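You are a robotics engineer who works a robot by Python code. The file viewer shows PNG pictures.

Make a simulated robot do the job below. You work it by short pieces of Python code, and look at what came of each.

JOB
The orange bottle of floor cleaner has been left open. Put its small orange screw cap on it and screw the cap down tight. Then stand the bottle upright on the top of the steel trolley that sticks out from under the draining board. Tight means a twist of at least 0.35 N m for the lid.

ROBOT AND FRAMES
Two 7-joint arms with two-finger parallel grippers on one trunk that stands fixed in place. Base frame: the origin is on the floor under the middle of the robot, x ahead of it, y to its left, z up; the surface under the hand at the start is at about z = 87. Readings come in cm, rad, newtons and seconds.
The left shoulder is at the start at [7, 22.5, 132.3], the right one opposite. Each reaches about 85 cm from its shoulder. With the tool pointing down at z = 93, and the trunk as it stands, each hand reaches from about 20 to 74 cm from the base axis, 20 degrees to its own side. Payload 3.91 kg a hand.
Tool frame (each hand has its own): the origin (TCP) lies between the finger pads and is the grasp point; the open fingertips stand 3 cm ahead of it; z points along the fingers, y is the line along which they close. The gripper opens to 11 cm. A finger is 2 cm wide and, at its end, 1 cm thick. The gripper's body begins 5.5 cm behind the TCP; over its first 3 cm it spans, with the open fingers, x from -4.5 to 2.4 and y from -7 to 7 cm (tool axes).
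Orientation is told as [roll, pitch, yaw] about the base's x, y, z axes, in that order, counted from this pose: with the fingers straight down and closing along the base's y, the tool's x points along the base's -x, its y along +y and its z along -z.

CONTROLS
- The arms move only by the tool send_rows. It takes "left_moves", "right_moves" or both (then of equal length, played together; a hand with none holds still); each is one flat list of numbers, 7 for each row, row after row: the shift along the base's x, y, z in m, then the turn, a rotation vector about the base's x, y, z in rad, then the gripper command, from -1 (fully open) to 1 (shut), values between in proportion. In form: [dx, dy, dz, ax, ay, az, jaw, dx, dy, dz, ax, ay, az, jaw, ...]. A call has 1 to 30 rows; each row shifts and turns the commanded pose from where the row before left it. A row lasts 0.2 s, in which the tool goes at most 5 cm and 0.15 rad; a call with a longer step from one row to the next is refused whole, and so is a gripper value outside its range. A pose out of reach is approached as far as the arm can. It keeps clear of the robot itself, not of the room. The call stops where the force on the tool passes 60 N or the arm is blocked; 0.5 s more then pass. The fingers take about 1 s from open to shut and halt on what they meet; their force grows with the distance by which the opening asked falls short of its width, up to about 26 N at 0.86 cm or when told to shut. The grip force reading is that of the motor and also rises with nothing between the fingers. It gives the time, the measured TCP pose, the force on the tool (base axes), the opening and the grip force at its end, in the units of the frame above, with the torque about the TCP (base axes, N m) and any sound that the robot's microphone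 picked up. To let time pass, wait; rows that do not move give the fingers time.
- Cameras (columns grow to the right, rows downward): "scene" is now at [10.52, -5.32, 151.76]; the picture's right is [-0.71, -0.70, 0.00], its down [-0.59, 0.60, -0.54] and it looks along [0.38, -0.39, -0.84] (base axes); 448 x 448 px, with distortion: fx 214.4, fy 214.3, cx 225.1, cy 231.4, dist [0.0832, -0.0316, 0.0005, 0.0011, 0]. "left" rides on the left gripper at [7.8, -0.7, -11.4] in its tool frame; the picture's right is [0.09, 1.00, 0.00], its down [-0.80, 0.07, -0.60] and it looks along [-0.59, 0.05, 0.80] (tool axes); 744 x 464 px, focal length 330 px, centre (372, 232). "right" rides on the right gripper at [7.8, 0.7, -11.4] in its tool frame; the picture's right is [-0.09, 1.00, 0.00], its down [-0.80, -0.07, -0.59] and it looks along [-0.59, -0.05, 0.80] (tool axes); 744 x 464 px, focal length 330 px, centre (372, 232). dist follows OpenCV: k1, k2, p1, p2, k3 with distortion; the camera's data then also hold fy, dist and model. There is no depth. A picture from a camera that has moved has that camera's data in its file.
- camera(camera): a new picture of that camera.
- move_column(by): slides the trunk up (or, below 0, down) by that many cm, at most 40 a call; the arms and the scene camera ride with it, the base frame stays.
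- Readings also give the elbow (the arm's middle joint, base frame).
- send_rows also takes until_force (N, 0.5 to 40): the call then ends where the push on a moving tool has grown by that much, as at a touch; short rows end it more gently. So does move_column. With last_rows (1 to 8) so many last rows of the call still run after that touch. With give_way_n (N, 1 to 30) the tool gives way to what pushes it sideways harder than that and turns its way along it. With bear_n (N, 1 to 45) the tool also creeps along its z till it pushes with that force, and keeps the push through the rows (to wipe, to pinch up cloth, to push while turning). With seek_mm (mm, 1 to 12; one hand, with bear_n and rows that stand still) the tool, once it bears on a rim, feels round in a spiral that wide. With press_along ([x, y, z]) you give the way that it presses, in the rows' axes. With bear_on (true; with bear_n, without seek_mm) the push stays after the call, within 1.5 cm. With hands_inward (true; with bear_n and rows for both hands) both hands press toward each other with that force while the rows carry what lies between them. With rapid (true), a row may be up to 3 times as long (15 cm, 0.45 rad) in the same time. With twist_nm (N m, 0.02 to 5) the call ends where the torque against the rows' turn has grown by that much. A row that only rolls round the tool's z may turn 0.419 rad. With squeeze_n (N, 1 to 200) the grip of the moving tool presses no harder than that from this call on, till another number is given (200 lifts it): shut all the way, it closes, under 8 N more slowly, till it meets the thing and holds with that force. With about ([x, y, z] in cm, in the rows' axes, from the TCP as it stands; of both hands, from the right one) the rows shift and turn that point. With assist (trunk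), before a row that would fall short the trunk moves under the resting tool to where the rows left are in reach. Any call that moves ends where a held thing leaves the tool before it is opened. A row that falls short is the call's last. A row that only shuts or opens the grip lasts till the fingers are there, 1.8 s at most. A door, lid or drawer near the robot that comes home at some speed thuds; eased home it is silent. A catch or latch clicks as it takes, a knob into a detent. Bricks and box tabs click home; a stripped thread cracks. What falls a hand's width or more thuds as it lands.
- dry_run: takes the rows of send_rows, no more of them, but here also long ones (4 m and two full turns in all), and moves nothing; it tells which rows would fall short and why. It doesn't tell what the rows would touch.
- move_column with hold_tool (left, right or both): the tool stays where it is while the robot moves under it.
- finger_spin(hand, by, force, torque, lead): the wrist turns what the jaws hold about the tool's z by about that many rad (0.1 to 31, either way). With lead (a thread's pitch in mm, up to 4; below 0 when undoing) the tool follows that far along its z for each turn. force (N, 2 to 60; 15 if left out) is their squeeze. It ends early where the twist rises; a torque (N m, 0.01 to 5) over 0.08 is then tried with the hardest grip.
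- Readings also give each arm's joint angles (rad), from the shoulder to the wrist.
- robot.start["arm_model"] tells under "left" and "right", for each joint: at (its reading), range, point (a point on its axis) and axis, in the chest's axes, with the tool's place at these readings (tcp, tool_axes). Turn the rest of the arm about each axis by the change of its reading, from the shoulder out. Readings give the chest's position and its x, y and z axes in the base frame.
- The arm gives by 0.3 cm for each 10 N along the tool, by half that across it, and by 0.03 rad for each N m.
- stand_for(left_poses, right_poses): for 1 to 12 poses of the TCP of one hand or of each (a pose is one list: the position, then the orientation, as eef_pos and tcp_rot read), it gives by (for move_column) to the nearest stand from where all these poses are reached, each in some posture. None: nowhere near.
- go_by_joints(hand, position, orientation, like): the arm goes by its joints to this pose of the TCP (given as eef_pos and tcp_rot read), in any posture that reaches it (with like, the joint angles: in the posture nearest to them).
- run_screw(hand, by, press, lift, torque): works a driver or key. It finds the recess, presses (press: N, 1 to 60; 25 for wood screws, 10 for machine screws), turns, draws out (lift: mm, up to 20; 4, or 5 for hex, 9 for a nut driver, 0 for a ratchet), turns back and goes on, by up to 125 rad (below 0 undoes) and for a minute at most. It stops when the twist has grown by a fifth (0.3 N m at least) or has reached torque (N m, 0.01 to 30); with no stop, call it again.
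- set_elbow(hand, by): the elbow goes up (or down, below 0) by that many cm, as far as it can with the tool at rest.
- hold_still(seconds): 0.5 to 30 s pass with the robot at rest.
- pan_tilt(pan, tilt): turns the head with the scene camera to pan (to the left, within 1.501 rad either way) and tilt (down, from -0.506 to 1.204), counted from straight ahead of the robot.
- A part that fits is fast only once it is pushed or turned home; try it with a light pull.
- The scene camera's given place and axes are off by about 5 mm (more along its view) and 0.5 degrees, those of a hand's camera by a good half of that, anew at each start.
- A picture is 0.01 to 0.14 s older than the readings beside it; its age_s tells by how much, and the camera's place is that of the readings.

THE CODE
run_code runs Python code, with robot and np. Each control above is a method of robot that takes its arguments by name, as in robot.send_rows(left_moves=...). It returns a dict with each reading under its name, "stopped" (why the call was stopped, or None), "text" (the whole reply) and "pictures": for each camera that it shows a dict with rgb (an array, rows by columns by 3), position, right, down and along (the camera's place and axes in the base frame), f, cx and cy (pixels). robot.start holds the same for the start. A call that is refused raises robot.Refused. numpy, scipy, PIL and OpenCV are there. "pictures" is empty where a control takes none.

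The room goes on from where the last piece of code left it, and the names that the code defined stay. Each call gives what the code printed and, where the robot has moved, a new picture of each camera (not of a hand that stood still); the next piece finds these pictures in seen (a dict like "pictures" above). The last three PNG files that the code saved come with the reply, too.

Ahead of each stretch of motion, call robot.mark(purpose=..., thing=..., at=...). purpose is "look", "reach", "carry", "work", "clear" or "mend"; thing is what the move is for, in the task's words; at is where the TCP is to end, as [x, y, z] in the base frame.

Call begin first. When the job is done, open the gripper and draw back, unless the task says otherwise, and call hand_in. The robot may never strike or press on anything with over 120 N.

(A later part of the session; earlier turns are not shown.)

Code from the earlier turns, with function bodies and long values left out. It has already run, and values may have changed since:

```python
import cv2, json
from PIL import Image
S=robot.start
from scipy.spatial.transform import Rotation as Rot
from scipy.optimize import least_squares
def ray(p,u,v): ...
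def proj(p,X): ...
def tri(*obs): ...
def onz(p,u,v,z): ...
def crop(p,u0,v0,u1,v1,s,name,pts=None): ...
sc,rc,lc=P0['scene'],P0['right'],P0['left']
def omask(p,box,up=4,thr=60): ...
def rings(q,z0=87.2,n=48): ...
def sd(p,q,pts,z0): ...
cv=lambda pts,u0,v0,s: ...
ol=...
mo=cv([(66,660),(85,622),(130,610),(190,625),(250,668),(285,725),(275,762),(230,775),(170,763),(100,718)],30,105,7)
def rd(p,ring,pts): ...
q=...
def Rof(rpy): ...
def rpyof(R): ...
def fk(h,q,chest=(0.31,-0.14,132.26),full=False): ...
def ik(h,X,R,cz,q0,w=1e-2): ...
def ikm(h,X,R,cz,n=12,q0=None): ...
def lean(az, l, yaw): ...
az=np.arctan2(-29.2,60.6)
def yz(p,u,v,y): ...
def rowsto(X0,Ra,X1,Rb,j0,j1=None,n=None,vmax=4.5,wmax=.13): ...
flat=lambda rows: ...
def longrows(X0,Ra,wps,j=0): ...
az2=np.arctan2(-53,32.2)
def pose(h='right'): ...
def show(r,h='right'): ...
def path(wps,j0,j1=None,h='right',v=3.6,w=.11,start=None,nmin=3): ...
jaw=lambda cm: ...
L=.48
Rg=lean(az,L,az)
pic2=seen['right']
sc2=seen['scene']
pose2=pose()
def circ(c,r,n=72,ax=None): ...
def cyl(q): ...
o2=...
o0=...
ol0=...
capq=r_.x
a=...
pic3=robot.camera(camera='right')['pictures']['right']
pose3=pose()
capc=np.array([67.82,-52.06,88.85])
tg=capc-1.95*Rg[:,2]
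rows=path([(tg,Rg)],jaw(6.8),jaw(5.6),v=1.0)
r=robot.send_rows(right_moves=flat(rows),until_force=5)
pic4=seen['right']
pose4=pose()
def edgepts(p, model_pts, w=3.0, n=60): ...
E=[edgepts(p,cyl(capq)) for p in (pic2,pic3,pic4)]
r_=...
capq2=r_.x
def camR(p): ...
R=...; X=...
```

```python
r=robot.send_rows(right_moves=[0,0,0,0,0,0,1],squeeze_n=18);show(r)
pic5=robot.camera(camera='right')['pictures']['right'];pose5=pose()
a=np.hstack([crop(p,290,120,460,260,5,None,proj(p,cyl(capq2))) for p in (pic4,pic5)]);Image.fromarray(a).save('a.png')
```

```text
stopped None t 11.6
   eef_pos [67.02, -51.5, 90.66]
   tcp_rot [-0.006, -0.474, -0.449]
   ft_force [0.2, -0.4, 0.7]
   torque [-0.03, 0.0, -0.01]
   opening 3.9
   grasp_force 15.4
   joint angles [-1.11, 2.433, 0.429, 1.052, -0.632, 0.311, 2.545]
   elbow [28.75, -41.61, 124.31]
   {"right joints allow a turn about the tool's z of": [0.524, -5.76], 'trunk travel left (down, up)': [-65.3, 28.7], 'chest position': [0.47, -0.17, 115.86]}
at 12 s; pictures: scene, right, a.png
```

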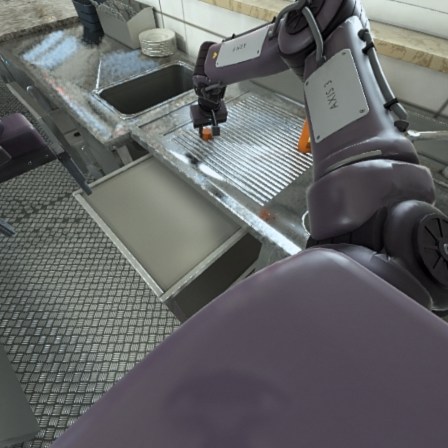

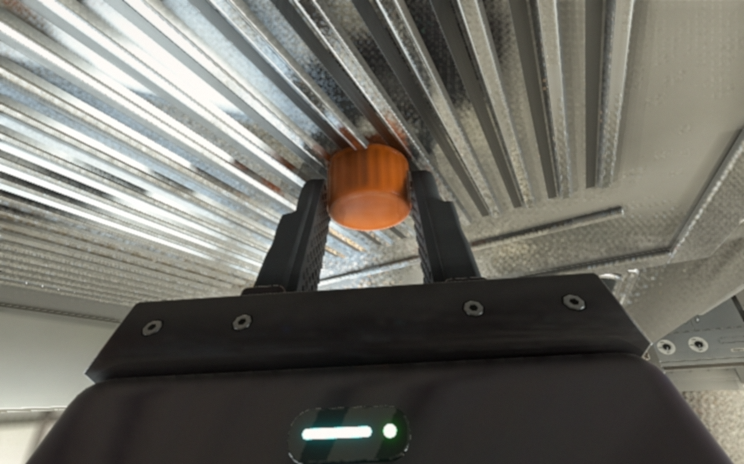

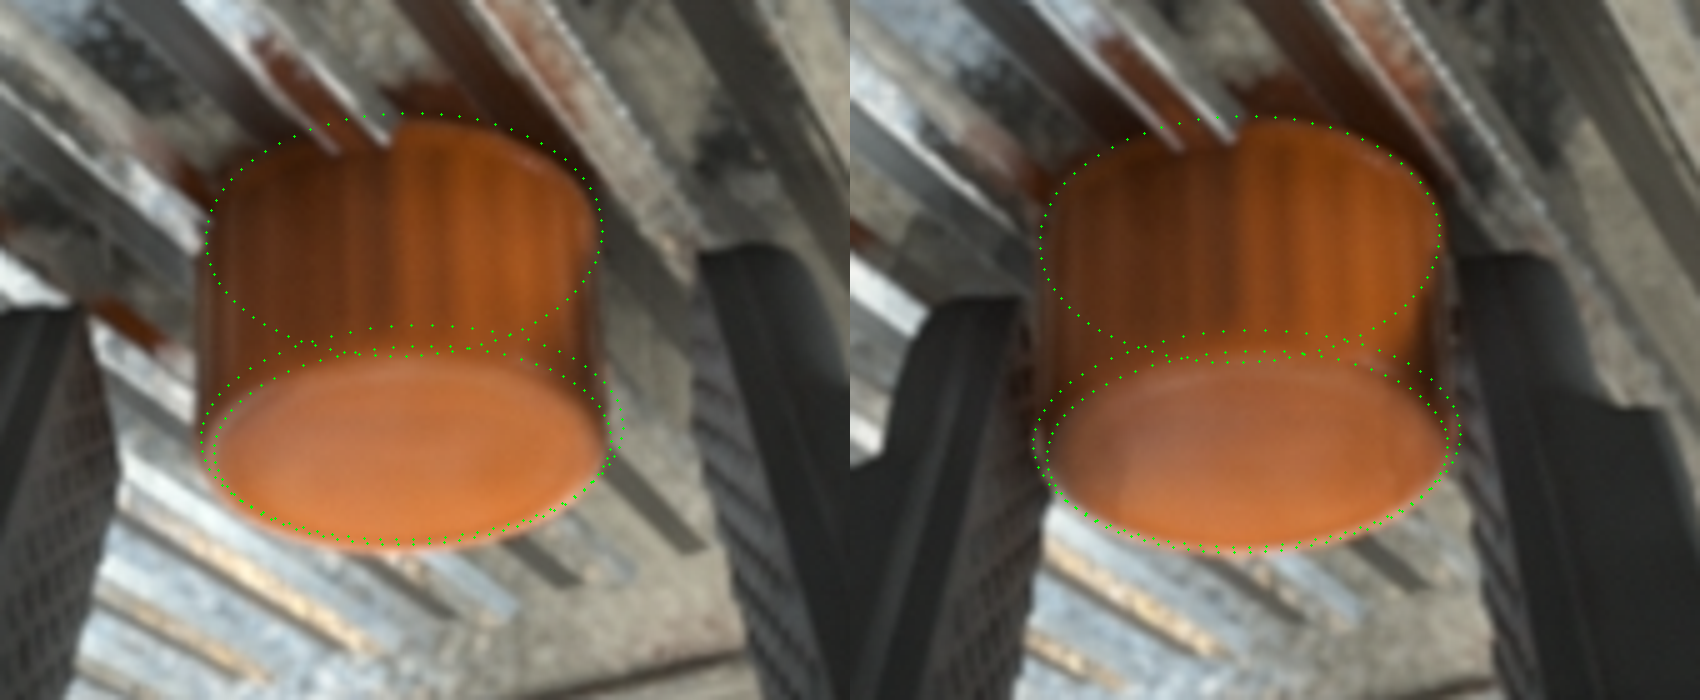

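```python
Rn=lean(az2,L,az2)
capb_t=np.array([.68,0,3.37])
neck=np.array([39.1,-75.3,109.4]);er=np.array([np.cos(az2),np.sin(az2),0])
X,R=pose()
t1=neck+[0,0,6]-1.5*er-Rn@capb_t
robot.mark(purpose='carry',thing='small orange screw cap',at=[float(x) for x in neck-Rn@capb_t])
wps=[(X+[-1.5,.6,5],Rg),([58,-55,110],lean(az-.15,L,az-.15)),([46,-66.5,119],lean(az2+.14,L,az2+.14)),(t1,Rn)]
rows=path(wps,1,v=3.6)
print(len(rows),robot.dry_run(right_moves=flat(rows))['text']);print((X+np.cumsum(np.array(rows)[:,:3],0)*100).round(1))
r=robot.send_rows(right_moves=flat(rows));show(r)
pic6=robot.camera(camera='right')['pictures']['right'];pose6=pose()
crop(pic6,280,0,470,250,4,'a.png',np.vstack([proj(pic6,x) for x in rings(q)]));
```

```text
17 every row is in reach
[[ 66.7 -51.3  91.8]
 [ 66.1 -51.   93.9]
 [ 65.  -50.9  97.2]
 [ 63.7 -51.2 100.3]
 [ 62.2 -51.9 103.4]
 [ 60.5 -53.  106.2]
 [ 58.8 -54.4 109. ]
 [ 56.9 -56.  111.5]
 [ 54.9 -57.9 113.7]
 [ 52.8 -60.  115.7]
 [ 50.6 -62.2 117.2]
 [ 48.2 -64.4 118.4]
 [ 45.8 -66.7 119. ]
 [ 43.2 -68.9 119.2]
 [ 40.5 -71.1 119. ]
 [ 38.7 -72.5 118.8]
 [ 37.8 -73.2 118.7]]
stopped None t 15.5
   eef_pos [37.87, -73.36, 118.72]
   tcp_rot [0.005, -0.483, -1.022]
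   ft_force [0.1, -0.4, 0.3]
   torque [-0.02, 0.0, -0.04]
   opening 3.9
   grasp_force 15.2
   joint angles [0.037, 2.285, -0.237, 1.127, -1.267, 0.457, 2.255]
   elbow [8.2, -45.79, 135.29]
   {"right joints allow a turn about the tool's z of": [0.873, -5.585], 'trunk travel left (down, up)': [-65.3, 28.7], 'chest position': [0.35, -0.39, 115.81]}
at 15 s; pictures: scene, right, a.png
```

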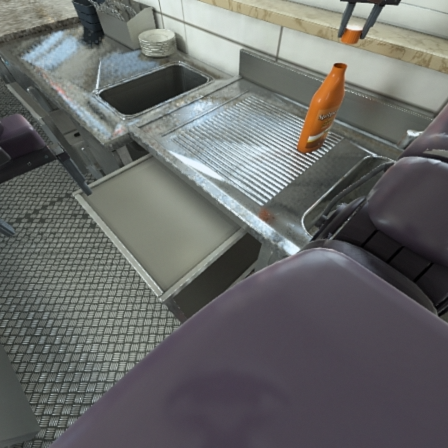

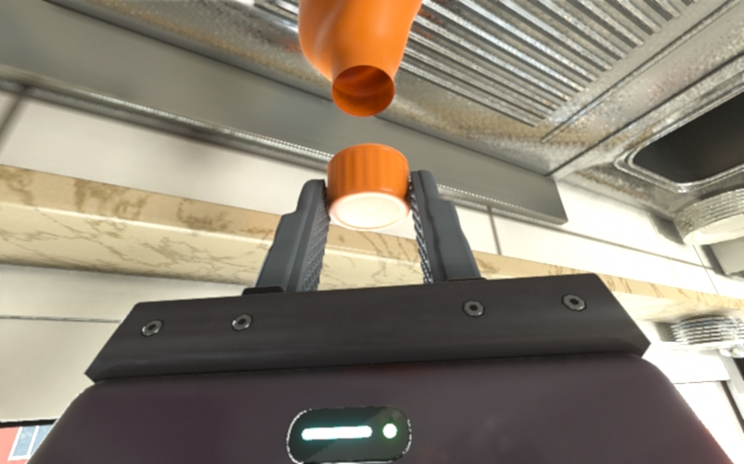

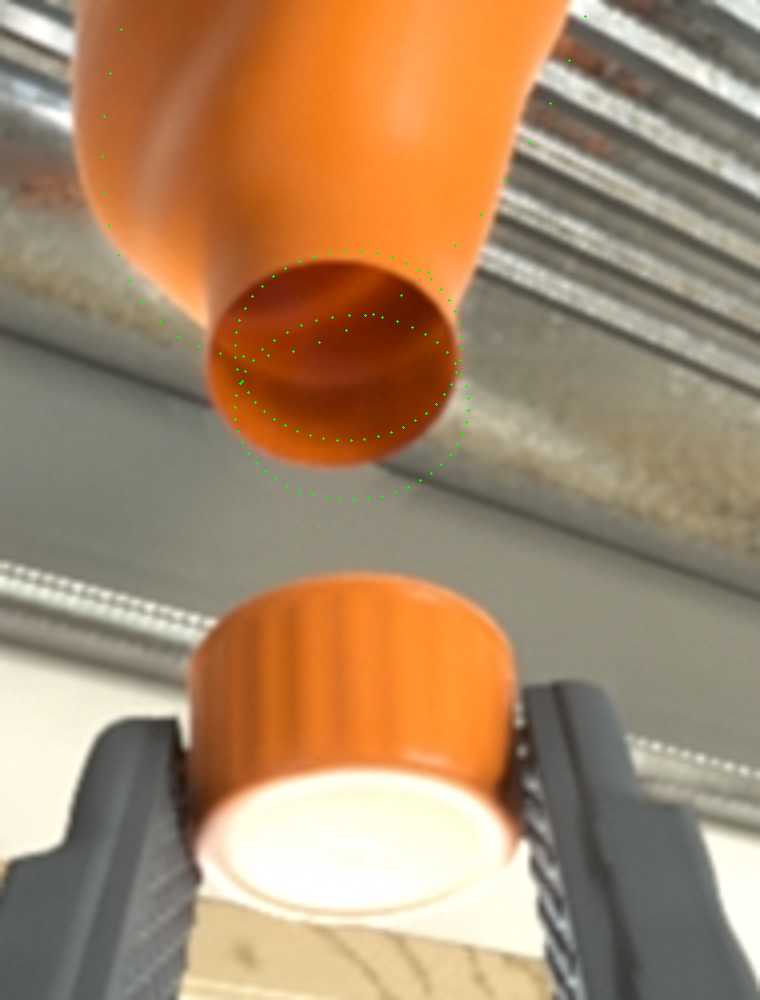

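```python
sc6=seen['scene']
from scipy.ndimage import map_coordinates
def rimpts(p,ring,w=3.,n=72):
    uv=proj(p,ring);c=uv.mean(0);out=[]
    im=cv2.GaussianBlur(p['rgb'].astype(np.float32),(0,0),.6);ts=np.linspace(-w,w,49)
    for i in range(0,len(uv)):
        T=uv[(i+1)%len(uv)]-uv[i-1];N=np.array([T[1],-T[0]]);N/=np.linalg.norm(N);N*=np.sign((uv[i]-c)@N)
        qq=uv[i]+ts[:,None]*N
        g=map_coordinates(im[...,1],[qq[:,1],qq[:,0]],order=3)
        d=np.gradient(g,ts);k=np.argmax(d)
        if d[k]>6 and 1<k<len(ts)-2: out.append(uv[i]+ts[k]*N)
    return np.array(out)
m6=cv([(207,365),(225,305),(280,270),(340,260),(400,275),(445,315),(458,365),(435,425),(380,458),(320,466),(260,450),(220,410)],280,0,4)
r_=least_squares(lambda q:np.r_[rd(pic6,circ(q[:3],q[3]),m6),rd(rc,circ(q[:3],q[3]),mo)],[39,-75,109.4,1.76],diff_step=1e-4);print(r_.x,np.std(r_.fun));nq=r_.x
m6=rimpts(pic6,circ(nq[:3],nq[3]));m0=rimpts(rc,circ(nq[:3],nq[3]),2)
for rad in (1.65,1.7,1.75,1.8):
    r_=least_squares(lambda q:rd(pic6,circ(q,rad),m6),nq[:3],diff_step=1e-4,loss='soft_l1',f_scale=.4);print(rad,r_.x,np.std(r_.fun),'rc pred',proj(rc,r_.x),'sc',proj(sc6,r_.x))
print('rc obs',cv2.fitEllipse(m0.astype(np.float32)))
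X,R=pose6
print('cap bottom',X+R@capb_t,proj(sc6,X+R@capb_t))
crop(pic6,320,50,410,130,10,'a.png',m6);crop(sc6,320,15,380,90,12,'b.png');
```

```text
[ 37.971 -73.575 110.86    1.672] 1.481160714014079
1.65 [ 37.93  -73.619 110.801] 0.34386878419841893 rc pred [[ 52.872 200.925]] sc [[337.557  60.458]]
1.7 [ 38.108 -73.954 110.367] 0.3438681265808613 rc pred [[ 53.994 200.538]] sc [[336.851  61.908]]
1.75 [ 38.285 -74.289 109.933] 0.34386491480565856 rc pred [[ 55.091 200.16 ]] sc [[336.158  63.331]]
1.8 [ 38.463 -74.624 109.499] 0.3438680126417013 rc pred [[ 56.163 199.791]] sc [[335.479  64.726]]
rc obs ((54.7243537902832, 203.9087371826172), (18.03420639038086, 34.30480194091797), 120.36095428466797)
cap bottom [ 38.387 -74.173 115.42 ] [[345.77   35.458]]
at 15 s; pictures: a.png, b.png
```

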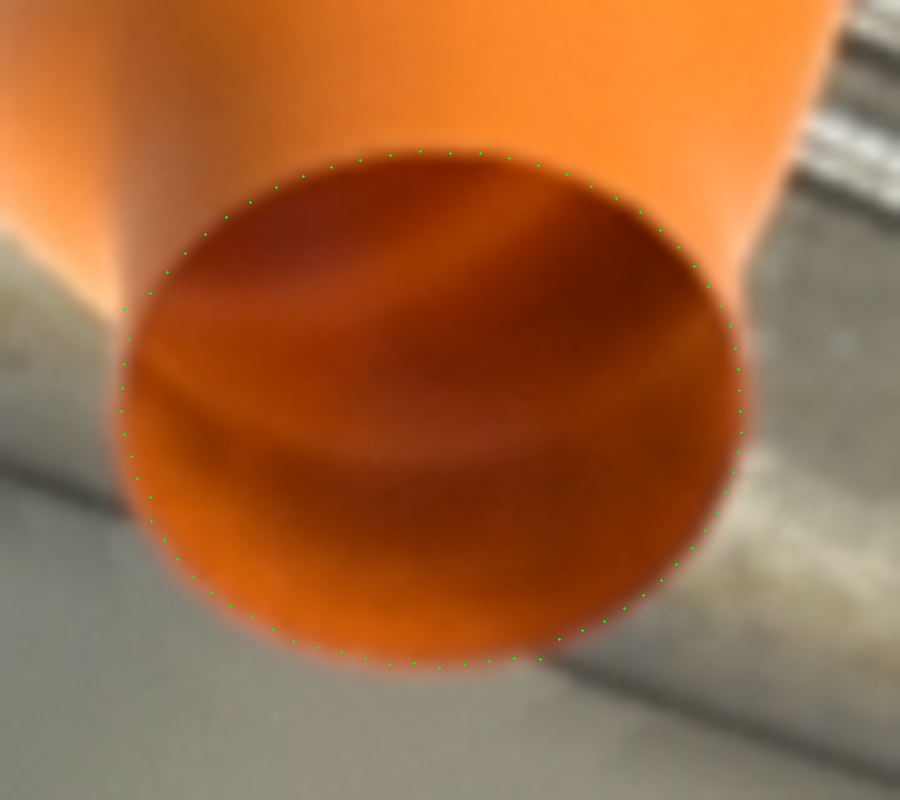

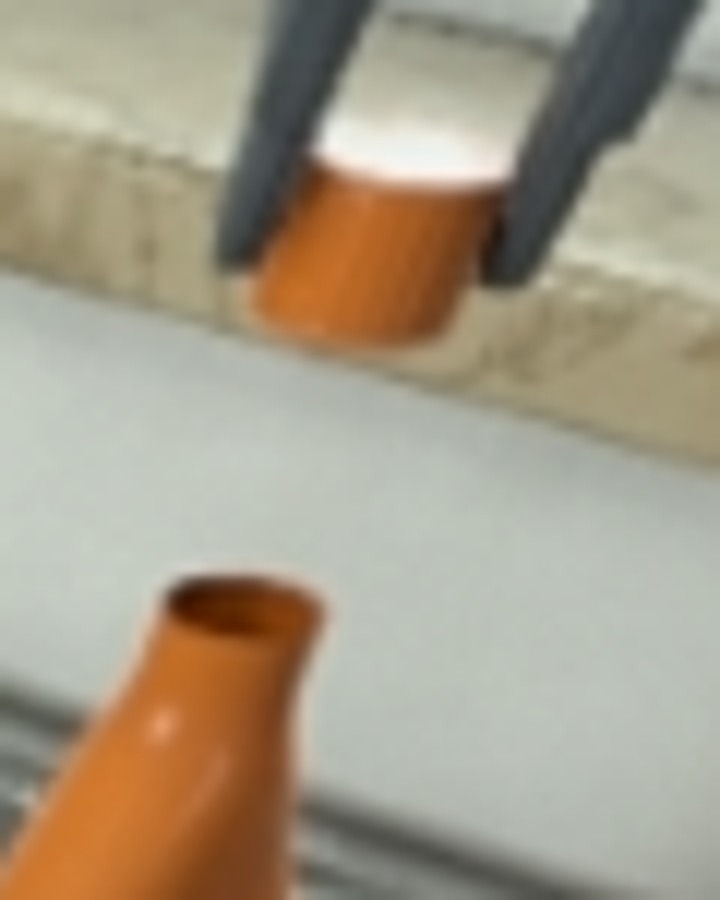

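```python
def avgpic(c,n=6):
    ps=[robot.camera(camera=c)['pictures'][c] for i in range(n)];p=dict(ps[0]);p['rgb']=np.mean([x['rgb'] for x in ps],0).round().astype(np.uint8);return p
sc6=avgpic('scene');pic6a=avgpic('right',4)
for p,(X,R) in ((pic4,pose4),(pic5,pose5),(pic6,pose6)):
    print(R.T@(p['position']-X),(R.T@camR(p)).T.ravel(), p['position'],p['along'])
print(sc6['position'],sc6['along'],sc2['position'],sc2['along'])
crop(sc6,328,20,368,80,20,'a.png');crop(pic6a,310,130,430,245,9,'b.png');crop(sc2,190,120,222,148,25,'c.png');
```

```text
[  7.741   0.628 -11.453] [-0.089  0.996  0.001 -0.801 -0.071 -0.595 -0.593 -0.054  0.804] [ 56.31 -45.63  97.28] [ 0.784 -0.439 -0.439]
[  7.712   0.703 -11.345] [-0.086  0.996 -0.001 -0.801 -0.069 -0.595 -0.593 -0.05   0.804] [ 56.51 -45.58  97.23] [ 0.782 -0.438 -0.444]
[  7.867   0.742 -11.349] [-0.086  0.996 -0.    -0.801 -0.07  -0.595 -0.592 -0.051  0.804] [ 32.07 -62.56 125.12] [ 0.428 -0.791 -0.437]
[ 10.52  -5.47 135.28] [ 0.382 -0.384 -0.841] [ 10.65  -5.36 135.22] [ 0.381 -0.385 -0.841]
at 15 s; pictures: a.png, b.png, c.png
```

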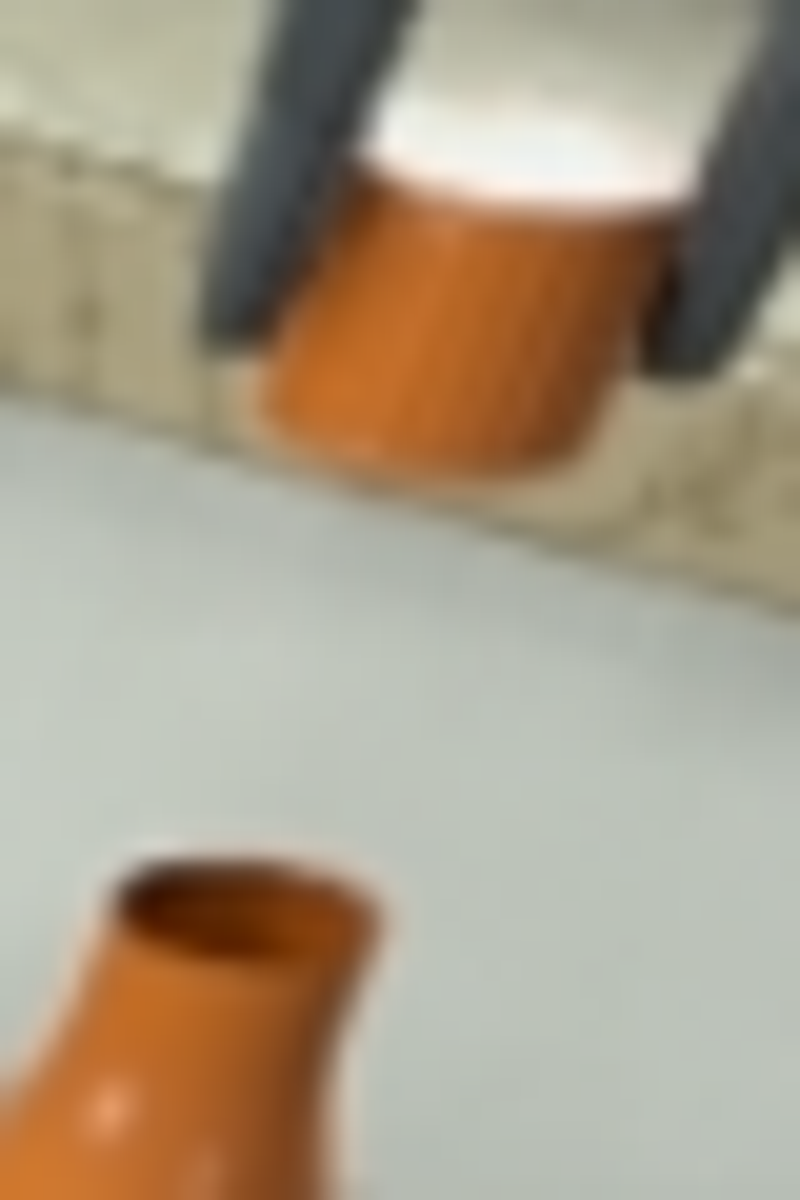

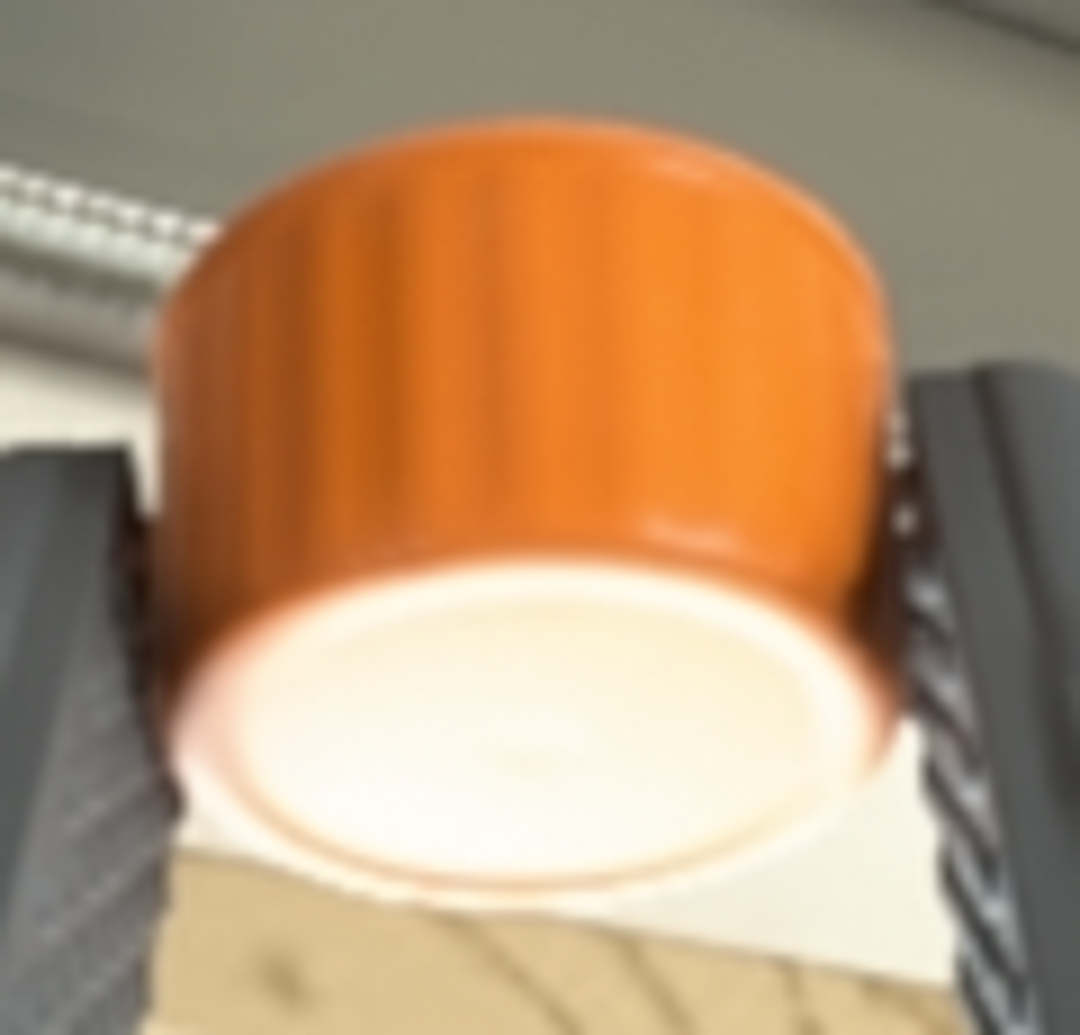

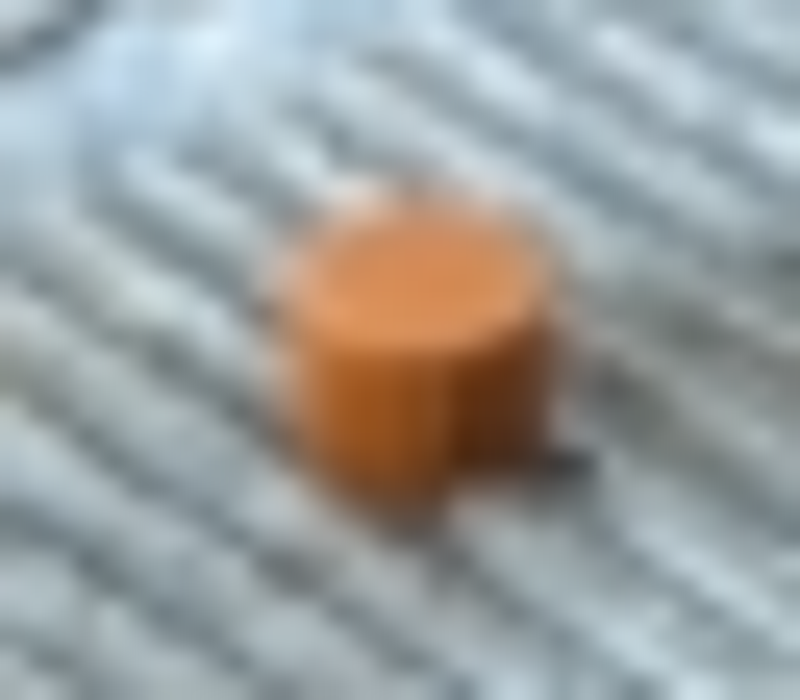

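```python
mt=np.array([7.79,.73,-11.41]);mR=Rot.from_matrix([R.T@camR(p) for p,(X,R) in ((pic2,pose2),(pic3,pose3),(pic4,pose4),(pic5,pose5),(pic6,pose6))]).mean().as_matrix()
def fuse(p,ps):
    X,R=ps;d=dict(p);d['position']=(np.array(p['position'])+X+R@mt)/2
    M=Rot.from_matrix([camR(p),R@mR]).mean().as_matrix();d['right'],d['down'],d['along']=M.T;return d
def pert(p,e):
    M=camR(p);d=dict(p);d['position']=p['position']+M@e[:3];d['right'],d['down'],d['along']=(M@Rot.from_rotvec(e[3:]).as_matrix()).T;return d
def capm(b,r,h,ax=np.eye(3)):
    z=ax[:,2];return np.vstack([circ(b+z*h,r-.15,ax=ax),circ(b+z*(h-.15),r,ax=ax),circ(b+z*.08,r,ax=ax),circ(b,r-.08,ax=ax)])
o6=cv([(160,335),(215,238),(300,178),(420,130),(540,117),(660,130),(760,170),(850,250),(888,340),(908,710),(860,790),(740,862),(600,905),(480,912),(340,886),(230,830),(175,770),(157,520)],310,130,9)
o3=cv([(190,450),(195,590),(230,665),(320,727),(470,760),(600,745),(710,695),(775,620),(790,545),(775,400),(765,275),(715,185),(620,135),(520,118),(310,168),(240,220)],310,105,8)
s6cap=cv([(258,400),(280,440),(350,468),(450,480),(540,472),(585,445),(615,385),(290,310)],328,20,20)
s6top=cv([(370,168),(440,200),(540,216),(640,212)],328,20,20)
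s6neck=cv([(110,900),(150,866),(230,857),(320,870),(372,895),(384,925),(340,955),(250,962),(170,945)],328,20,20)
s2cap=cv([(280,300),(330,220),(420,195),(510,215),(558,280),(555,400),(530,470),(400,520),(300,450)],190,120,25)
s0neck=cv([(413,180),(430,157),(470,148),(505,160),(520,185),(500,206),(465,210),(430,200)],270,110,10)
pose0=(np.array(S['right_eef_pos']),Rof(S['right_tcp_rot']))
F={0:fuse(rc,pose0),2:fuse(pic2,pose2),3:fuse(pic3,pose3),5:fuse(pic5,pose5),6:fuse(pic6,pose6)}
tips=cv([(128,448),(908,378),(183,808),(917,745)],310,130,9)
names=dict(er=6,es=6,el=6,n0=6,n2=6,n3=6,n5=6,n6=6,ns=6,cap=3,rh=2,bq=9,held=3)
def unpack(x):
    o={};i=0
    for k,n in names.items():o[k]=x[i:i+n];i+=n
    return o
def res(x):
    o=unpack(x);C={k:pert(pert(F[k],o['n%d'%k]),o['er']) for k in F}
    Sx=lambda p:pert(p,o['es']);r_,h_=o['rh'];cm=capm(o['cap'],r_,h_);z0=o['cap'][2];bq=o['bq'];ring=rings(bq,z0)[3]
    # held cap: same place in the camera as at the grasp
    T=camR(C[6])@camR(C[5]).T;hb=C[6]['position']+T@(o['cap']+o['held']-C[5]['position']);hm=capm(hb,r_,h_,T)
    W=lambda v,s:np.asarray(v)/(s*np.sqrt(max(1,len(v)/5)))
    out=[W(rd(C[0],cm,o0),.5),W(rd(C[2],cm,o2),.5),W(rd(C[3],cm,o3),.5),W(rd(pert(lc,o['el']),cm,ol0),.5),W(rd(Sx(sc2),cm,s2cap),.5),
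      W(rd(C[6],hm,o6),.4),W(rd(C[6],ring,m6),.4),W(rd(C[0],ring,m0),.4),W(sd(C[0],bq,ol,z0),1.0),W(rd(Sx(sc),ring,s0neck),.5),
      W(rd(pert(Sx(sc6),o['ns']),hm,s6cap),.3),W(rd(pert(Sx(sc6),o['ns']),circ(hb+T[:,2]*(h_-.04),r_-.1,ax=T),s6top),.5),W(rd(pert(Sx(sc6),o['ns']),ring,s6neck),.3)]
    ct=pert(dict(pic6,position=mt,right=mR[:,0],down=mR[:,1],along=mR[:,2]),o['er'])
    out.append((proj(ct,[[1,-2.1,3],[1,2.1,3],[-1,-2.1,3],[-1,2.1,3]])-tips).ravel()/3.5)
    out+=[o['er']/[.25,.25,.35,.005,.005,.005],o['el']/[.25,.25,.35,.005,.005,.005],o['es']/[.45,.45,.7,.009,.009,.009],o['held']/[.03,.03,.02],o['ns']/[.1,.1,.1,.003,.003,.003],[(r_-1.98)/.05]]
    out+=[o['n%d'%k]/[.06,.06,.06,.002,.002,.002] for k in F]
    res.info=(hb,ring.mean(0),T,C,ct);res.parts=out
    return np.concatenate(out)
def jac(f,x,eps):
    f0=f(x);return np.array([(f(x+eps[i]*np.eye(len(x))[i])-f(x-eps[i]*np.eye(len(x))[i]))/(2*eps[i]) for i in range(len(x))]).T
x=np.r_[np.zeros(54),67.8,-52,87.4,1.95,2.34,38.3,-74.3,1.53,6.1,3.7,14.2,21,22.7,1.72,0,0,0]
eps=np.r_[np.tile([.01]*3+[3e-4]*3,9),[.01]*17]
sol=least_squares(res,x,jac=lambda x:jac(res,x,eps),x_scale=eps,max_nfev=25)
o=unpack(sol.x);res(sol.x);hb,nk,T,C,ct=res.info
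for k in ('er','es','el','cap','rh','bq','held','n6'):print(k,o[k])
print([round(float(np.sqrt(np.mean(np.square(p)))),2) for p in res.parts])
print('cap bottom',hb,'neck',nk,'delta',nk-hb,'axis',T[:,2])
cov=np.linalg.inv(sol.jac.T@sol.jac)
def dl(x):res(x);return res.info[1]-res.info[0]
Jd=jac(dl,sol.x,eps);print('sd',np.sqrt(np.diag(Jd@cov@Jd.T)))
X,R=pose6;print('cap bottom in tool',R.T@(hb-X))
```

```text
er [ 0.105 -0.413  0.135  0.004 -0.001  0.001]
es [-0.266 -0.08   0.106  0.005 -0.006 -0.007]
el [ 0.058 -0.028  0.058  0.     0.002  0.001]
cap [ 67.772 -51.872  86.91 ]
rh [1.94  2.426]
bq [ 38.    -73.582   1.206   5.02    2.961  16.062  22.192  23.378   1.656]
held [ 0.     0.    -0.003]
n6 [-0.018  0.009  0.009 -0.    -0.    -0.   ]
[0.66, 0.53, 0.48, 0.19, 0.35, 0.61, 0.23, 0.19, 0.26, 0.29, 0.39, 0.29, 0.34, 0.61, 0.79, 0.21, 0.53, 0.08, 0.04, 0.81, 0.14, 0.29, 0.14, 0.17, 0.18]
cap bottom [ 38.306 -74.04  114.913] neck [ 38.    -73.582 110.288] delta [-0.307  0.457 -4.625] axis [-0.012  0.002  1.   ]
sd [0.042 0.075 0.069]
cap bottom in tool [ 1.053 -0.001  3.747]
at 15 s; pictures: none, as the robot has not moved
```

```python
def rel(d,w=(0,0,0),j=1,n=4):
    vel=np.minimum(1,np.minimum(np.arange(1,n+1),np.arange(n,0,-1))/2.);vel=vel/vel.sum()
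    return [[*(np.array(d)/100*v),*(np.array(w)*v),j] for v in vel]
wfix=np.cross(T[:,2],[0,0,1])*.7;print(wfix)
X,R=pose6;ab=hb-X
d=nk-hb+[0,0,1.1]
r=robot.send_rows(right_moves=flat(rel(d,wfix,n=5)),about=[float(v) for v in ab]);show(r)
pic7=avgpic('right',4);sc7=avgpic('scene');pose7=pose()
crop(sc7,325,38,365,80,20,'a.png');crop(pic7,310,100,430,245,8,'b.png');
```

```text
[ 0.002  0.008 -0.   ]
stopped None t 16.8
   eef_pos [37.63, -72.87, 115.14]
   tcp_rot [-0.005, -0.484, -1.015]
   ft_force [0.2, 0.0, 0.2]
   torque [0.02, -0.02, -0.01]
   opening 3.9
   grasp_force 15.3
   joint angles [0.131, 2.22, -0.283, 1.251, -1.248, 0.347, 2.306]
   elbow [6.72, -46.78, 133.45]
   {"right joints allow a turn about the tool's z of": [0.698, -5.585], 'trunk travel left (down, up)': [-65.3, 28.7], 'chest position': [0.36, -0.39, 115.81]}
at 17 s; pictures: scene, right, a.png, b.png
```

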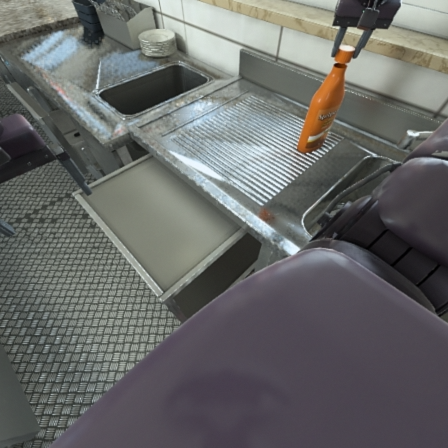

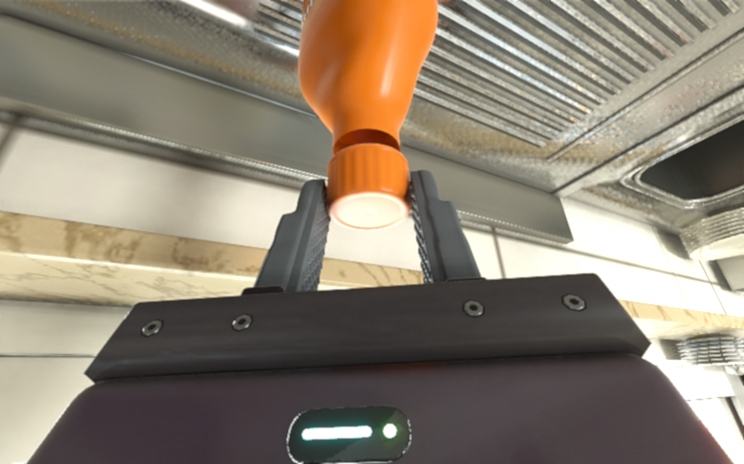

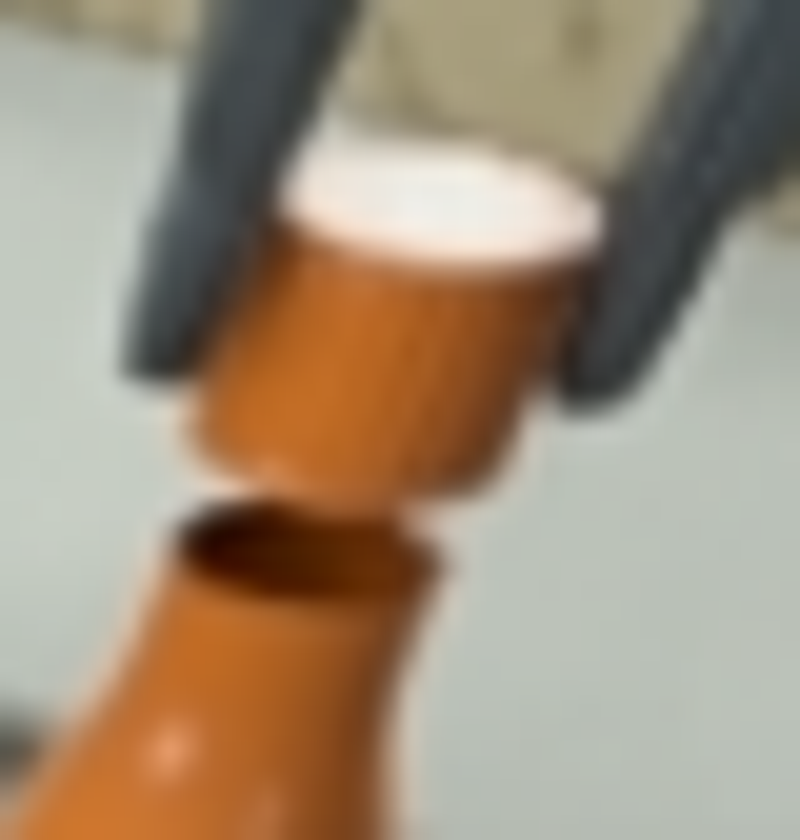

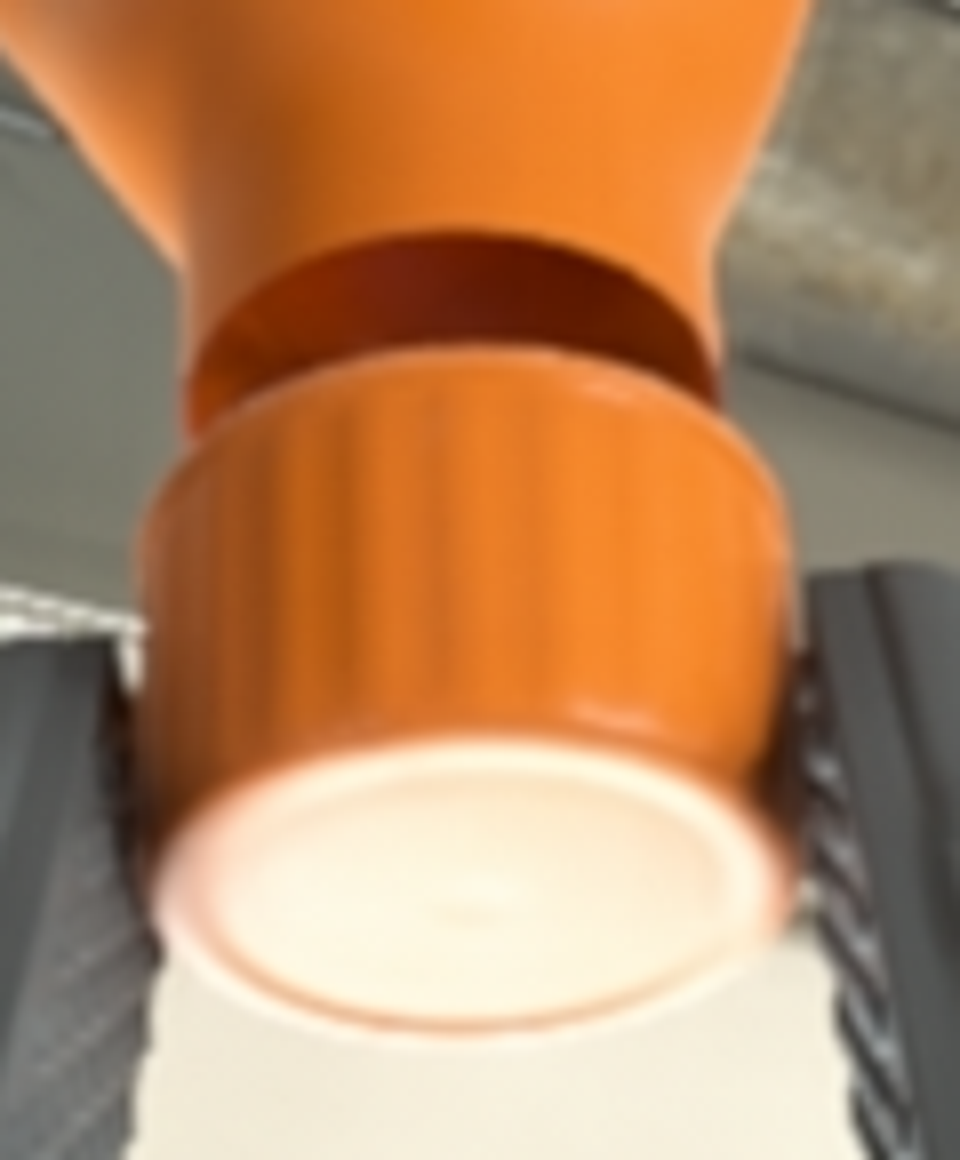

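```python
r_,h_=o['rh'];rn=o['bq'][8]
C7=pert(fuse(pic7,pose7),o['er']);S7=pert(sc7,o['es'])
T7=camR(C7)@camR(C[5]).T;hb7=C7['position']+T7@(o['cap']+o['held']-C[5]['position'])
n7=cv([(186,410),(215,340),(270,285),(350,246),(450,230),(550,243),(640,280),(700,335),(720,395)],310,100,8)
c7=cv([(140,545),(190,450),(270,392),(380,352),(480,342),(600,356),(700,400),(765,470),(792,560)],310,100,8)
s7cap=cv([(188,425),(215,466),(440,503),(490,485),(525,420),(220,320)],325,38,20)
s7top=cv([(285,195),(330,240),(420,264),(520,266),(590,245),(603,215),(540,170),(430,142),(330,155)],325,38,20)
s7neck=cv([(173,542),(205,507),(443,568),(410,592),(320,602),(230,586)],325,38,20)
def f7(x):
    nk_=x[:3];hb_=hb7+x[3:6];hm=capm(hb_,r_,h_,T7);sh=x[6:8]
    return np.r_[rd(C7,circ(nk_,rn+x[8]),n7)/.4,rd(C7,hm,c7)/.4,rd(S7,hm,s7cap+sh)/.3,rd(S7,circ(hb_+T7[:,2]*(h_-.04),r_-.08,ax=T7),s7top+sh)/.4,rd(S7,circ(nk_,rn+x[8]),s7neck+sh)/.3,x[3:6]/.03,sh/1.5,x[8]/.012]
s_=least_squares(f7,np.r_[nk,np.zeros(6)],jac=lambda x:jac(f7,x,[.005]*9));print(s_.x,np.std(s_.fun))
nk7=s_.x[:3];d7=nk7-hb7-s_.x[3:6];print('delta',d7,'radial',d7@er,'axis',T7[:,2])
```

```text
[ 38.089 -73.55  110.285   0.001   0.022  -0.008  -0.465   0.073   0.004] 0.5195272903984934
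delta [ 0.001 -0.08  -1.073] radial 0.06903679986402868 axis [-0.006  0.008  1.   ]
at 17 s; pictures: none, as the robot has not moved
```

```python
rows=[[0,-.0002,-.003,0,0,0,1]]*3+[[0,0,-.0015,0,0,0,1]]*12
r=robot.send_rows(right_moves=flat(rows),until_force=3);show(r);print(r['text'][:400])
pic8=avgpic('right',3);sc8=avgpic('scene',4);pose8=pose()
print(pose8[0]-pose7[0])
crop(sc8,325,38,365,80,20,'a.png');crop(pic8,310,100,430,245,8,'b.png');
```

```text
stopped stopped in row 8 (right hand): the force on the tool changed by as much as was asked; the commanded pose now lies on the row's line, as far along as the tool got t 19.0
   eef_pos [37.6, -72.92, 113.76]
   tcp_rot [-0.005, -0.484, -1.015]
   ft_force [0.0, -0.6, 0.9]
   torque [0.02, -0.01, -0.01]
   opening 3.9
   grasp_force 15.2
   joint angles [0.155, 2.194, -0.302, 1.279, -1.236, 0.314, 2.318]
   elbow [6.11, -46.95, 132.84]
   {"right joints allow a turn about the tool's z of": [0.698, -5.76], 'trunk travel left (down, up)': [-65.3, 28.7], 'chest position': [0.36, -0.38, 115.81], 'stopped in row 8 (right hand)': "the force on the tool changed by as much as was asked; the commanded pose now lies on the row's line, as far along as the tool got"}
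t: 19.0
left_eef_pos: [47.45, -1.17, 109.38]
left_tcp_rot: [0.003, 0.002, -0.001]
left_ft_force: [0.0, 0.3, 0.2]
left_torque: [0.03, -0.05, 0.02]
left_opening: 11.03
left_grasp_force: 0.1
left_joint angles: [2.29, 0.094, -1.888, 1.426, -1.461, 0.738, 2.826]
left_elbow: [30.01, 23.32, 135.08]
right_eef_pos: [37.6, -72.92, 113.76]
right_tcp_rot: [-0.005, -0.484, -1.015]
right_ft_force: [0.0, -0.6, 0
[-0.03 -0.05 -1.38]
at 19 s; pictures: scene, right, a.png, b.png
```

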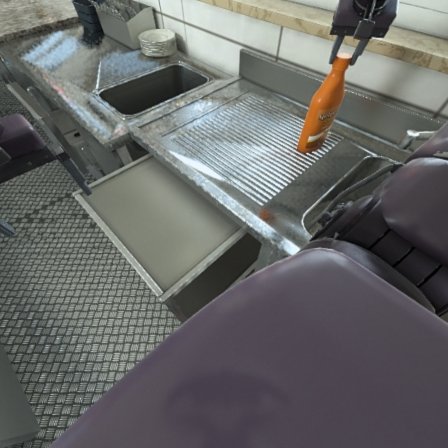

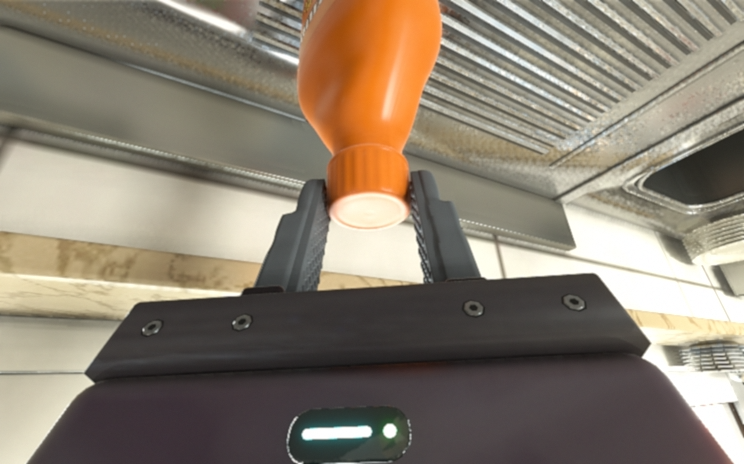

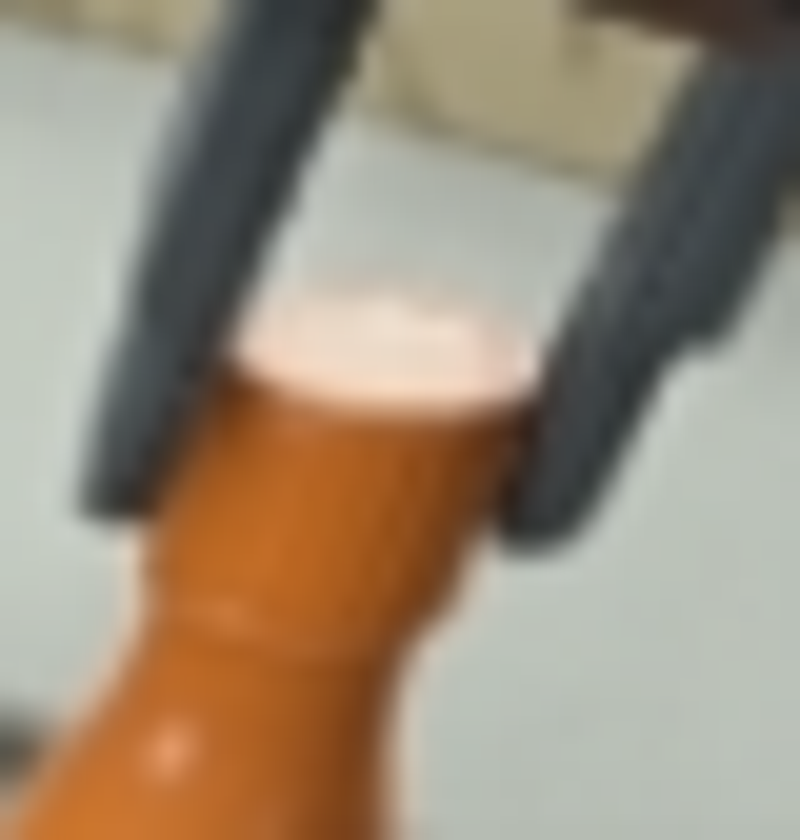

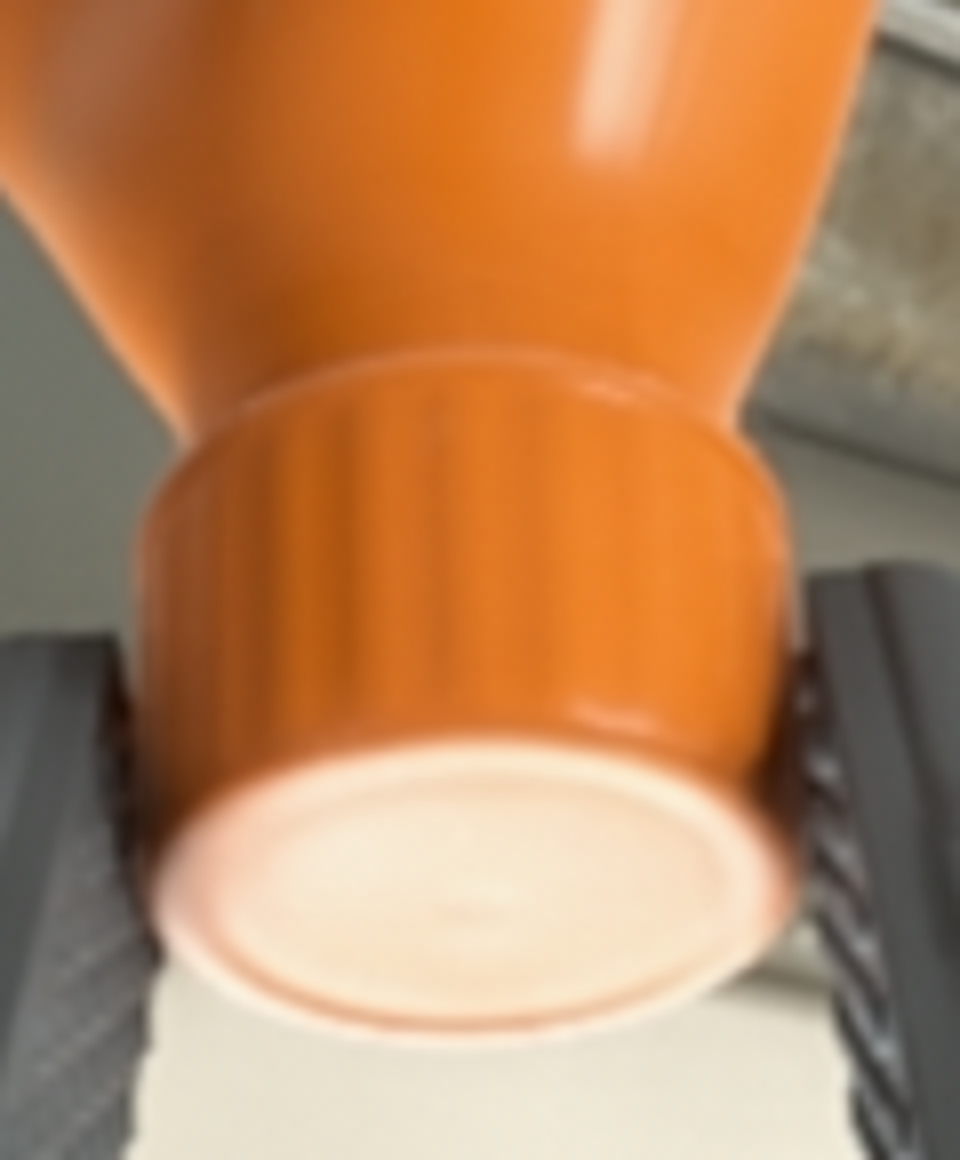

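```python
cb_cam=camR(C[5]).T@(o['cap']+o['held']-C[5]['position'])
cb_t=ct['position']+camR(ct)@cb_cam;print('cap bottom in tool',cb_t)
F8=fuse(pic8,pose8);X,R=pose8
R8=camR(F8)@mR.T;X8=F8['position']-R8@mt;print(X8,X,rpyof(R8))
cb=X8+R8@cb_t;print('cap bottom',cb,'neck',nk7,nk)
axis_xy=(cb[:2]+nk7[:2])/2
tv=np.r_[axis_xy,cb[2]+3.3];yaw0=rpyof(R8)[2]
Rv=Rof([0,0,yaw0])
back=4.9
rows=[[0,0,0,0,0,0,jaw(5.6)]]+path([(tv,Rv)],jaw(5.6),start=(X8,R8),w=.14)
prof=np.minimum(1,np.minimum(np.arange(1,15),np.arange(14,0,-1))/2.);prof/=prof.sum()
rows+=[[0,0,0,0,0,back*p,jaw(5.6)] for p in prof]
print(np.array(rows).round(4));print(tv,robot.dry_run(right_moves=flat(rows))['text'])
```

```text
cap bottom in tool [1.019 0.015 3.711]
[ 37.563 -72.92  113.7  ] [ 37.6  -72.92 113.76] [-0.005 -0.484 -1.016]
cap bottom [ 37.995 -73.621 109.941] neck [ 38.089 -73.55  110.285] [ 38.    -73.582 110.288]
[[ 0.     0.     0.     0.     0.     0.    -0.018]
 [ 0.    -0.001 -0.     0.035  0.021  0.    -0.018]
 [ 0.001 -0.001 -0.001  0.069  0.042  0.    -0.018]
 [ 0.001 -0.002 -0.001  0.103  0.063  0.    -0.018]
 [ 0.001 -0.002 -0.001  0.103  0.063  0.    -0.018]
 [ 0.001 -0.001 -0.001  0.069  0.042  0.    -0.018]
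 [ 0.    -0.001 -0.     0.035  0.021  0.    -0.018]
 [ 0.     0.     0.     0.     0.     0.189 -0.018]
 [ 0.     0.     0.     0.     0.     0.377 -0.018]
 [ 0.     0.     0.     0.     0.     0.377 -0.018]
 [ 0.     0.     0.     0.     0.     0.377 -0.018]
 [ 0.     0.     0.     0.     0.     0.377 -0.018]
 [ 0.     0.     0.     0.     0.     0.377 -0.018]
 [ 0.     0.     0.     0.     0.     0.377 -0.018]
 [ 0.     0.     0.     0.     0.     0.377 -0.018]
 [ 0.     0.     0.     0.     0.     0.377 -0.018]
 [ 0.     0.     0.     0.     0.     0.377 -0.018]
 [ 0.     0.     0.     0.     0.     0.377 -0.018]
 [ 0.     0.     0.     0.     0.     0.377 -0.018]
 [ 0.     0.     0.     0.     0.     0.377 -0.018]
 [ 0.     0.     0.     0.     0.     0.189 -0.018]]
[ 38.042 -73.586 113.241] every row is in reach
at 19 s; pictures: scene
```

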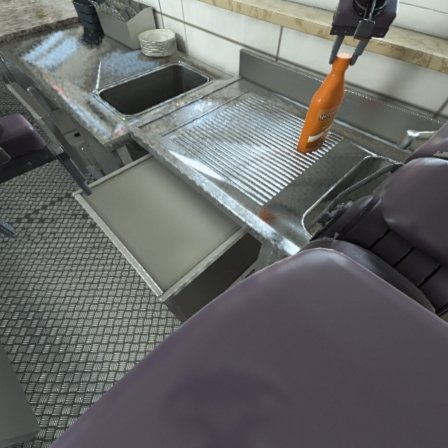

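```python
back=5.2
rows=[[0,0,0,0,0,0,jaw(5.6)]]+path([(tv,Rv)],jaw(5.6),start=(X8,R8),w=.14)+[[0,0,0,0,0,back*p,jaw(5.6)] for p in prof]
t=robot.dry_run(right_moves=flat(rows))['text'];print(t)
assert 'every row' in t
robot.mark(purpose='work',thing='small orange screw cap',at=[float(v) for v in tv])
r=robot.send_rows(right_moves=flat(rows));show(r)
pic9=avgpic('right',3);sc9=avgpic('scene',4);pose9=pose()
C9=pert(fuse(pic9,pose9),o['er'])
crop(sc9,315,25,375,85,14,'a.png');crop(pic9,300,110,450,260,7,'b.png',proj(C9,capm(np.r_[axis_xy,cb[2]],r_,h_)));
```

```text
every row is in reach
stopped None t 24.6
   eef_pos [38.15, -73.54, 113.26]
   tcp_rot [-0.002, -0.003, -2.105]
   ft_force [0.6, -0.1, 0.6]
   torque [0.01, 0.03, -0.01]
   opening 5.62
   grasp_force 0.0
   joint angles [-0.621, 2.21, -0.745, 0.463, 1.091, 1.667, -1.063]
   elbow [18.1, -47.67, 128.69]
   {"right joints allow a turn about the tool's z of": [5.411, -1.222], 'trunk travel left (down, up)': [-65.3, 28.7], 'chest position': [0.4, -0.41, 115.76]}
at 25 s; pictures: scene, right, a.png, b.png
```

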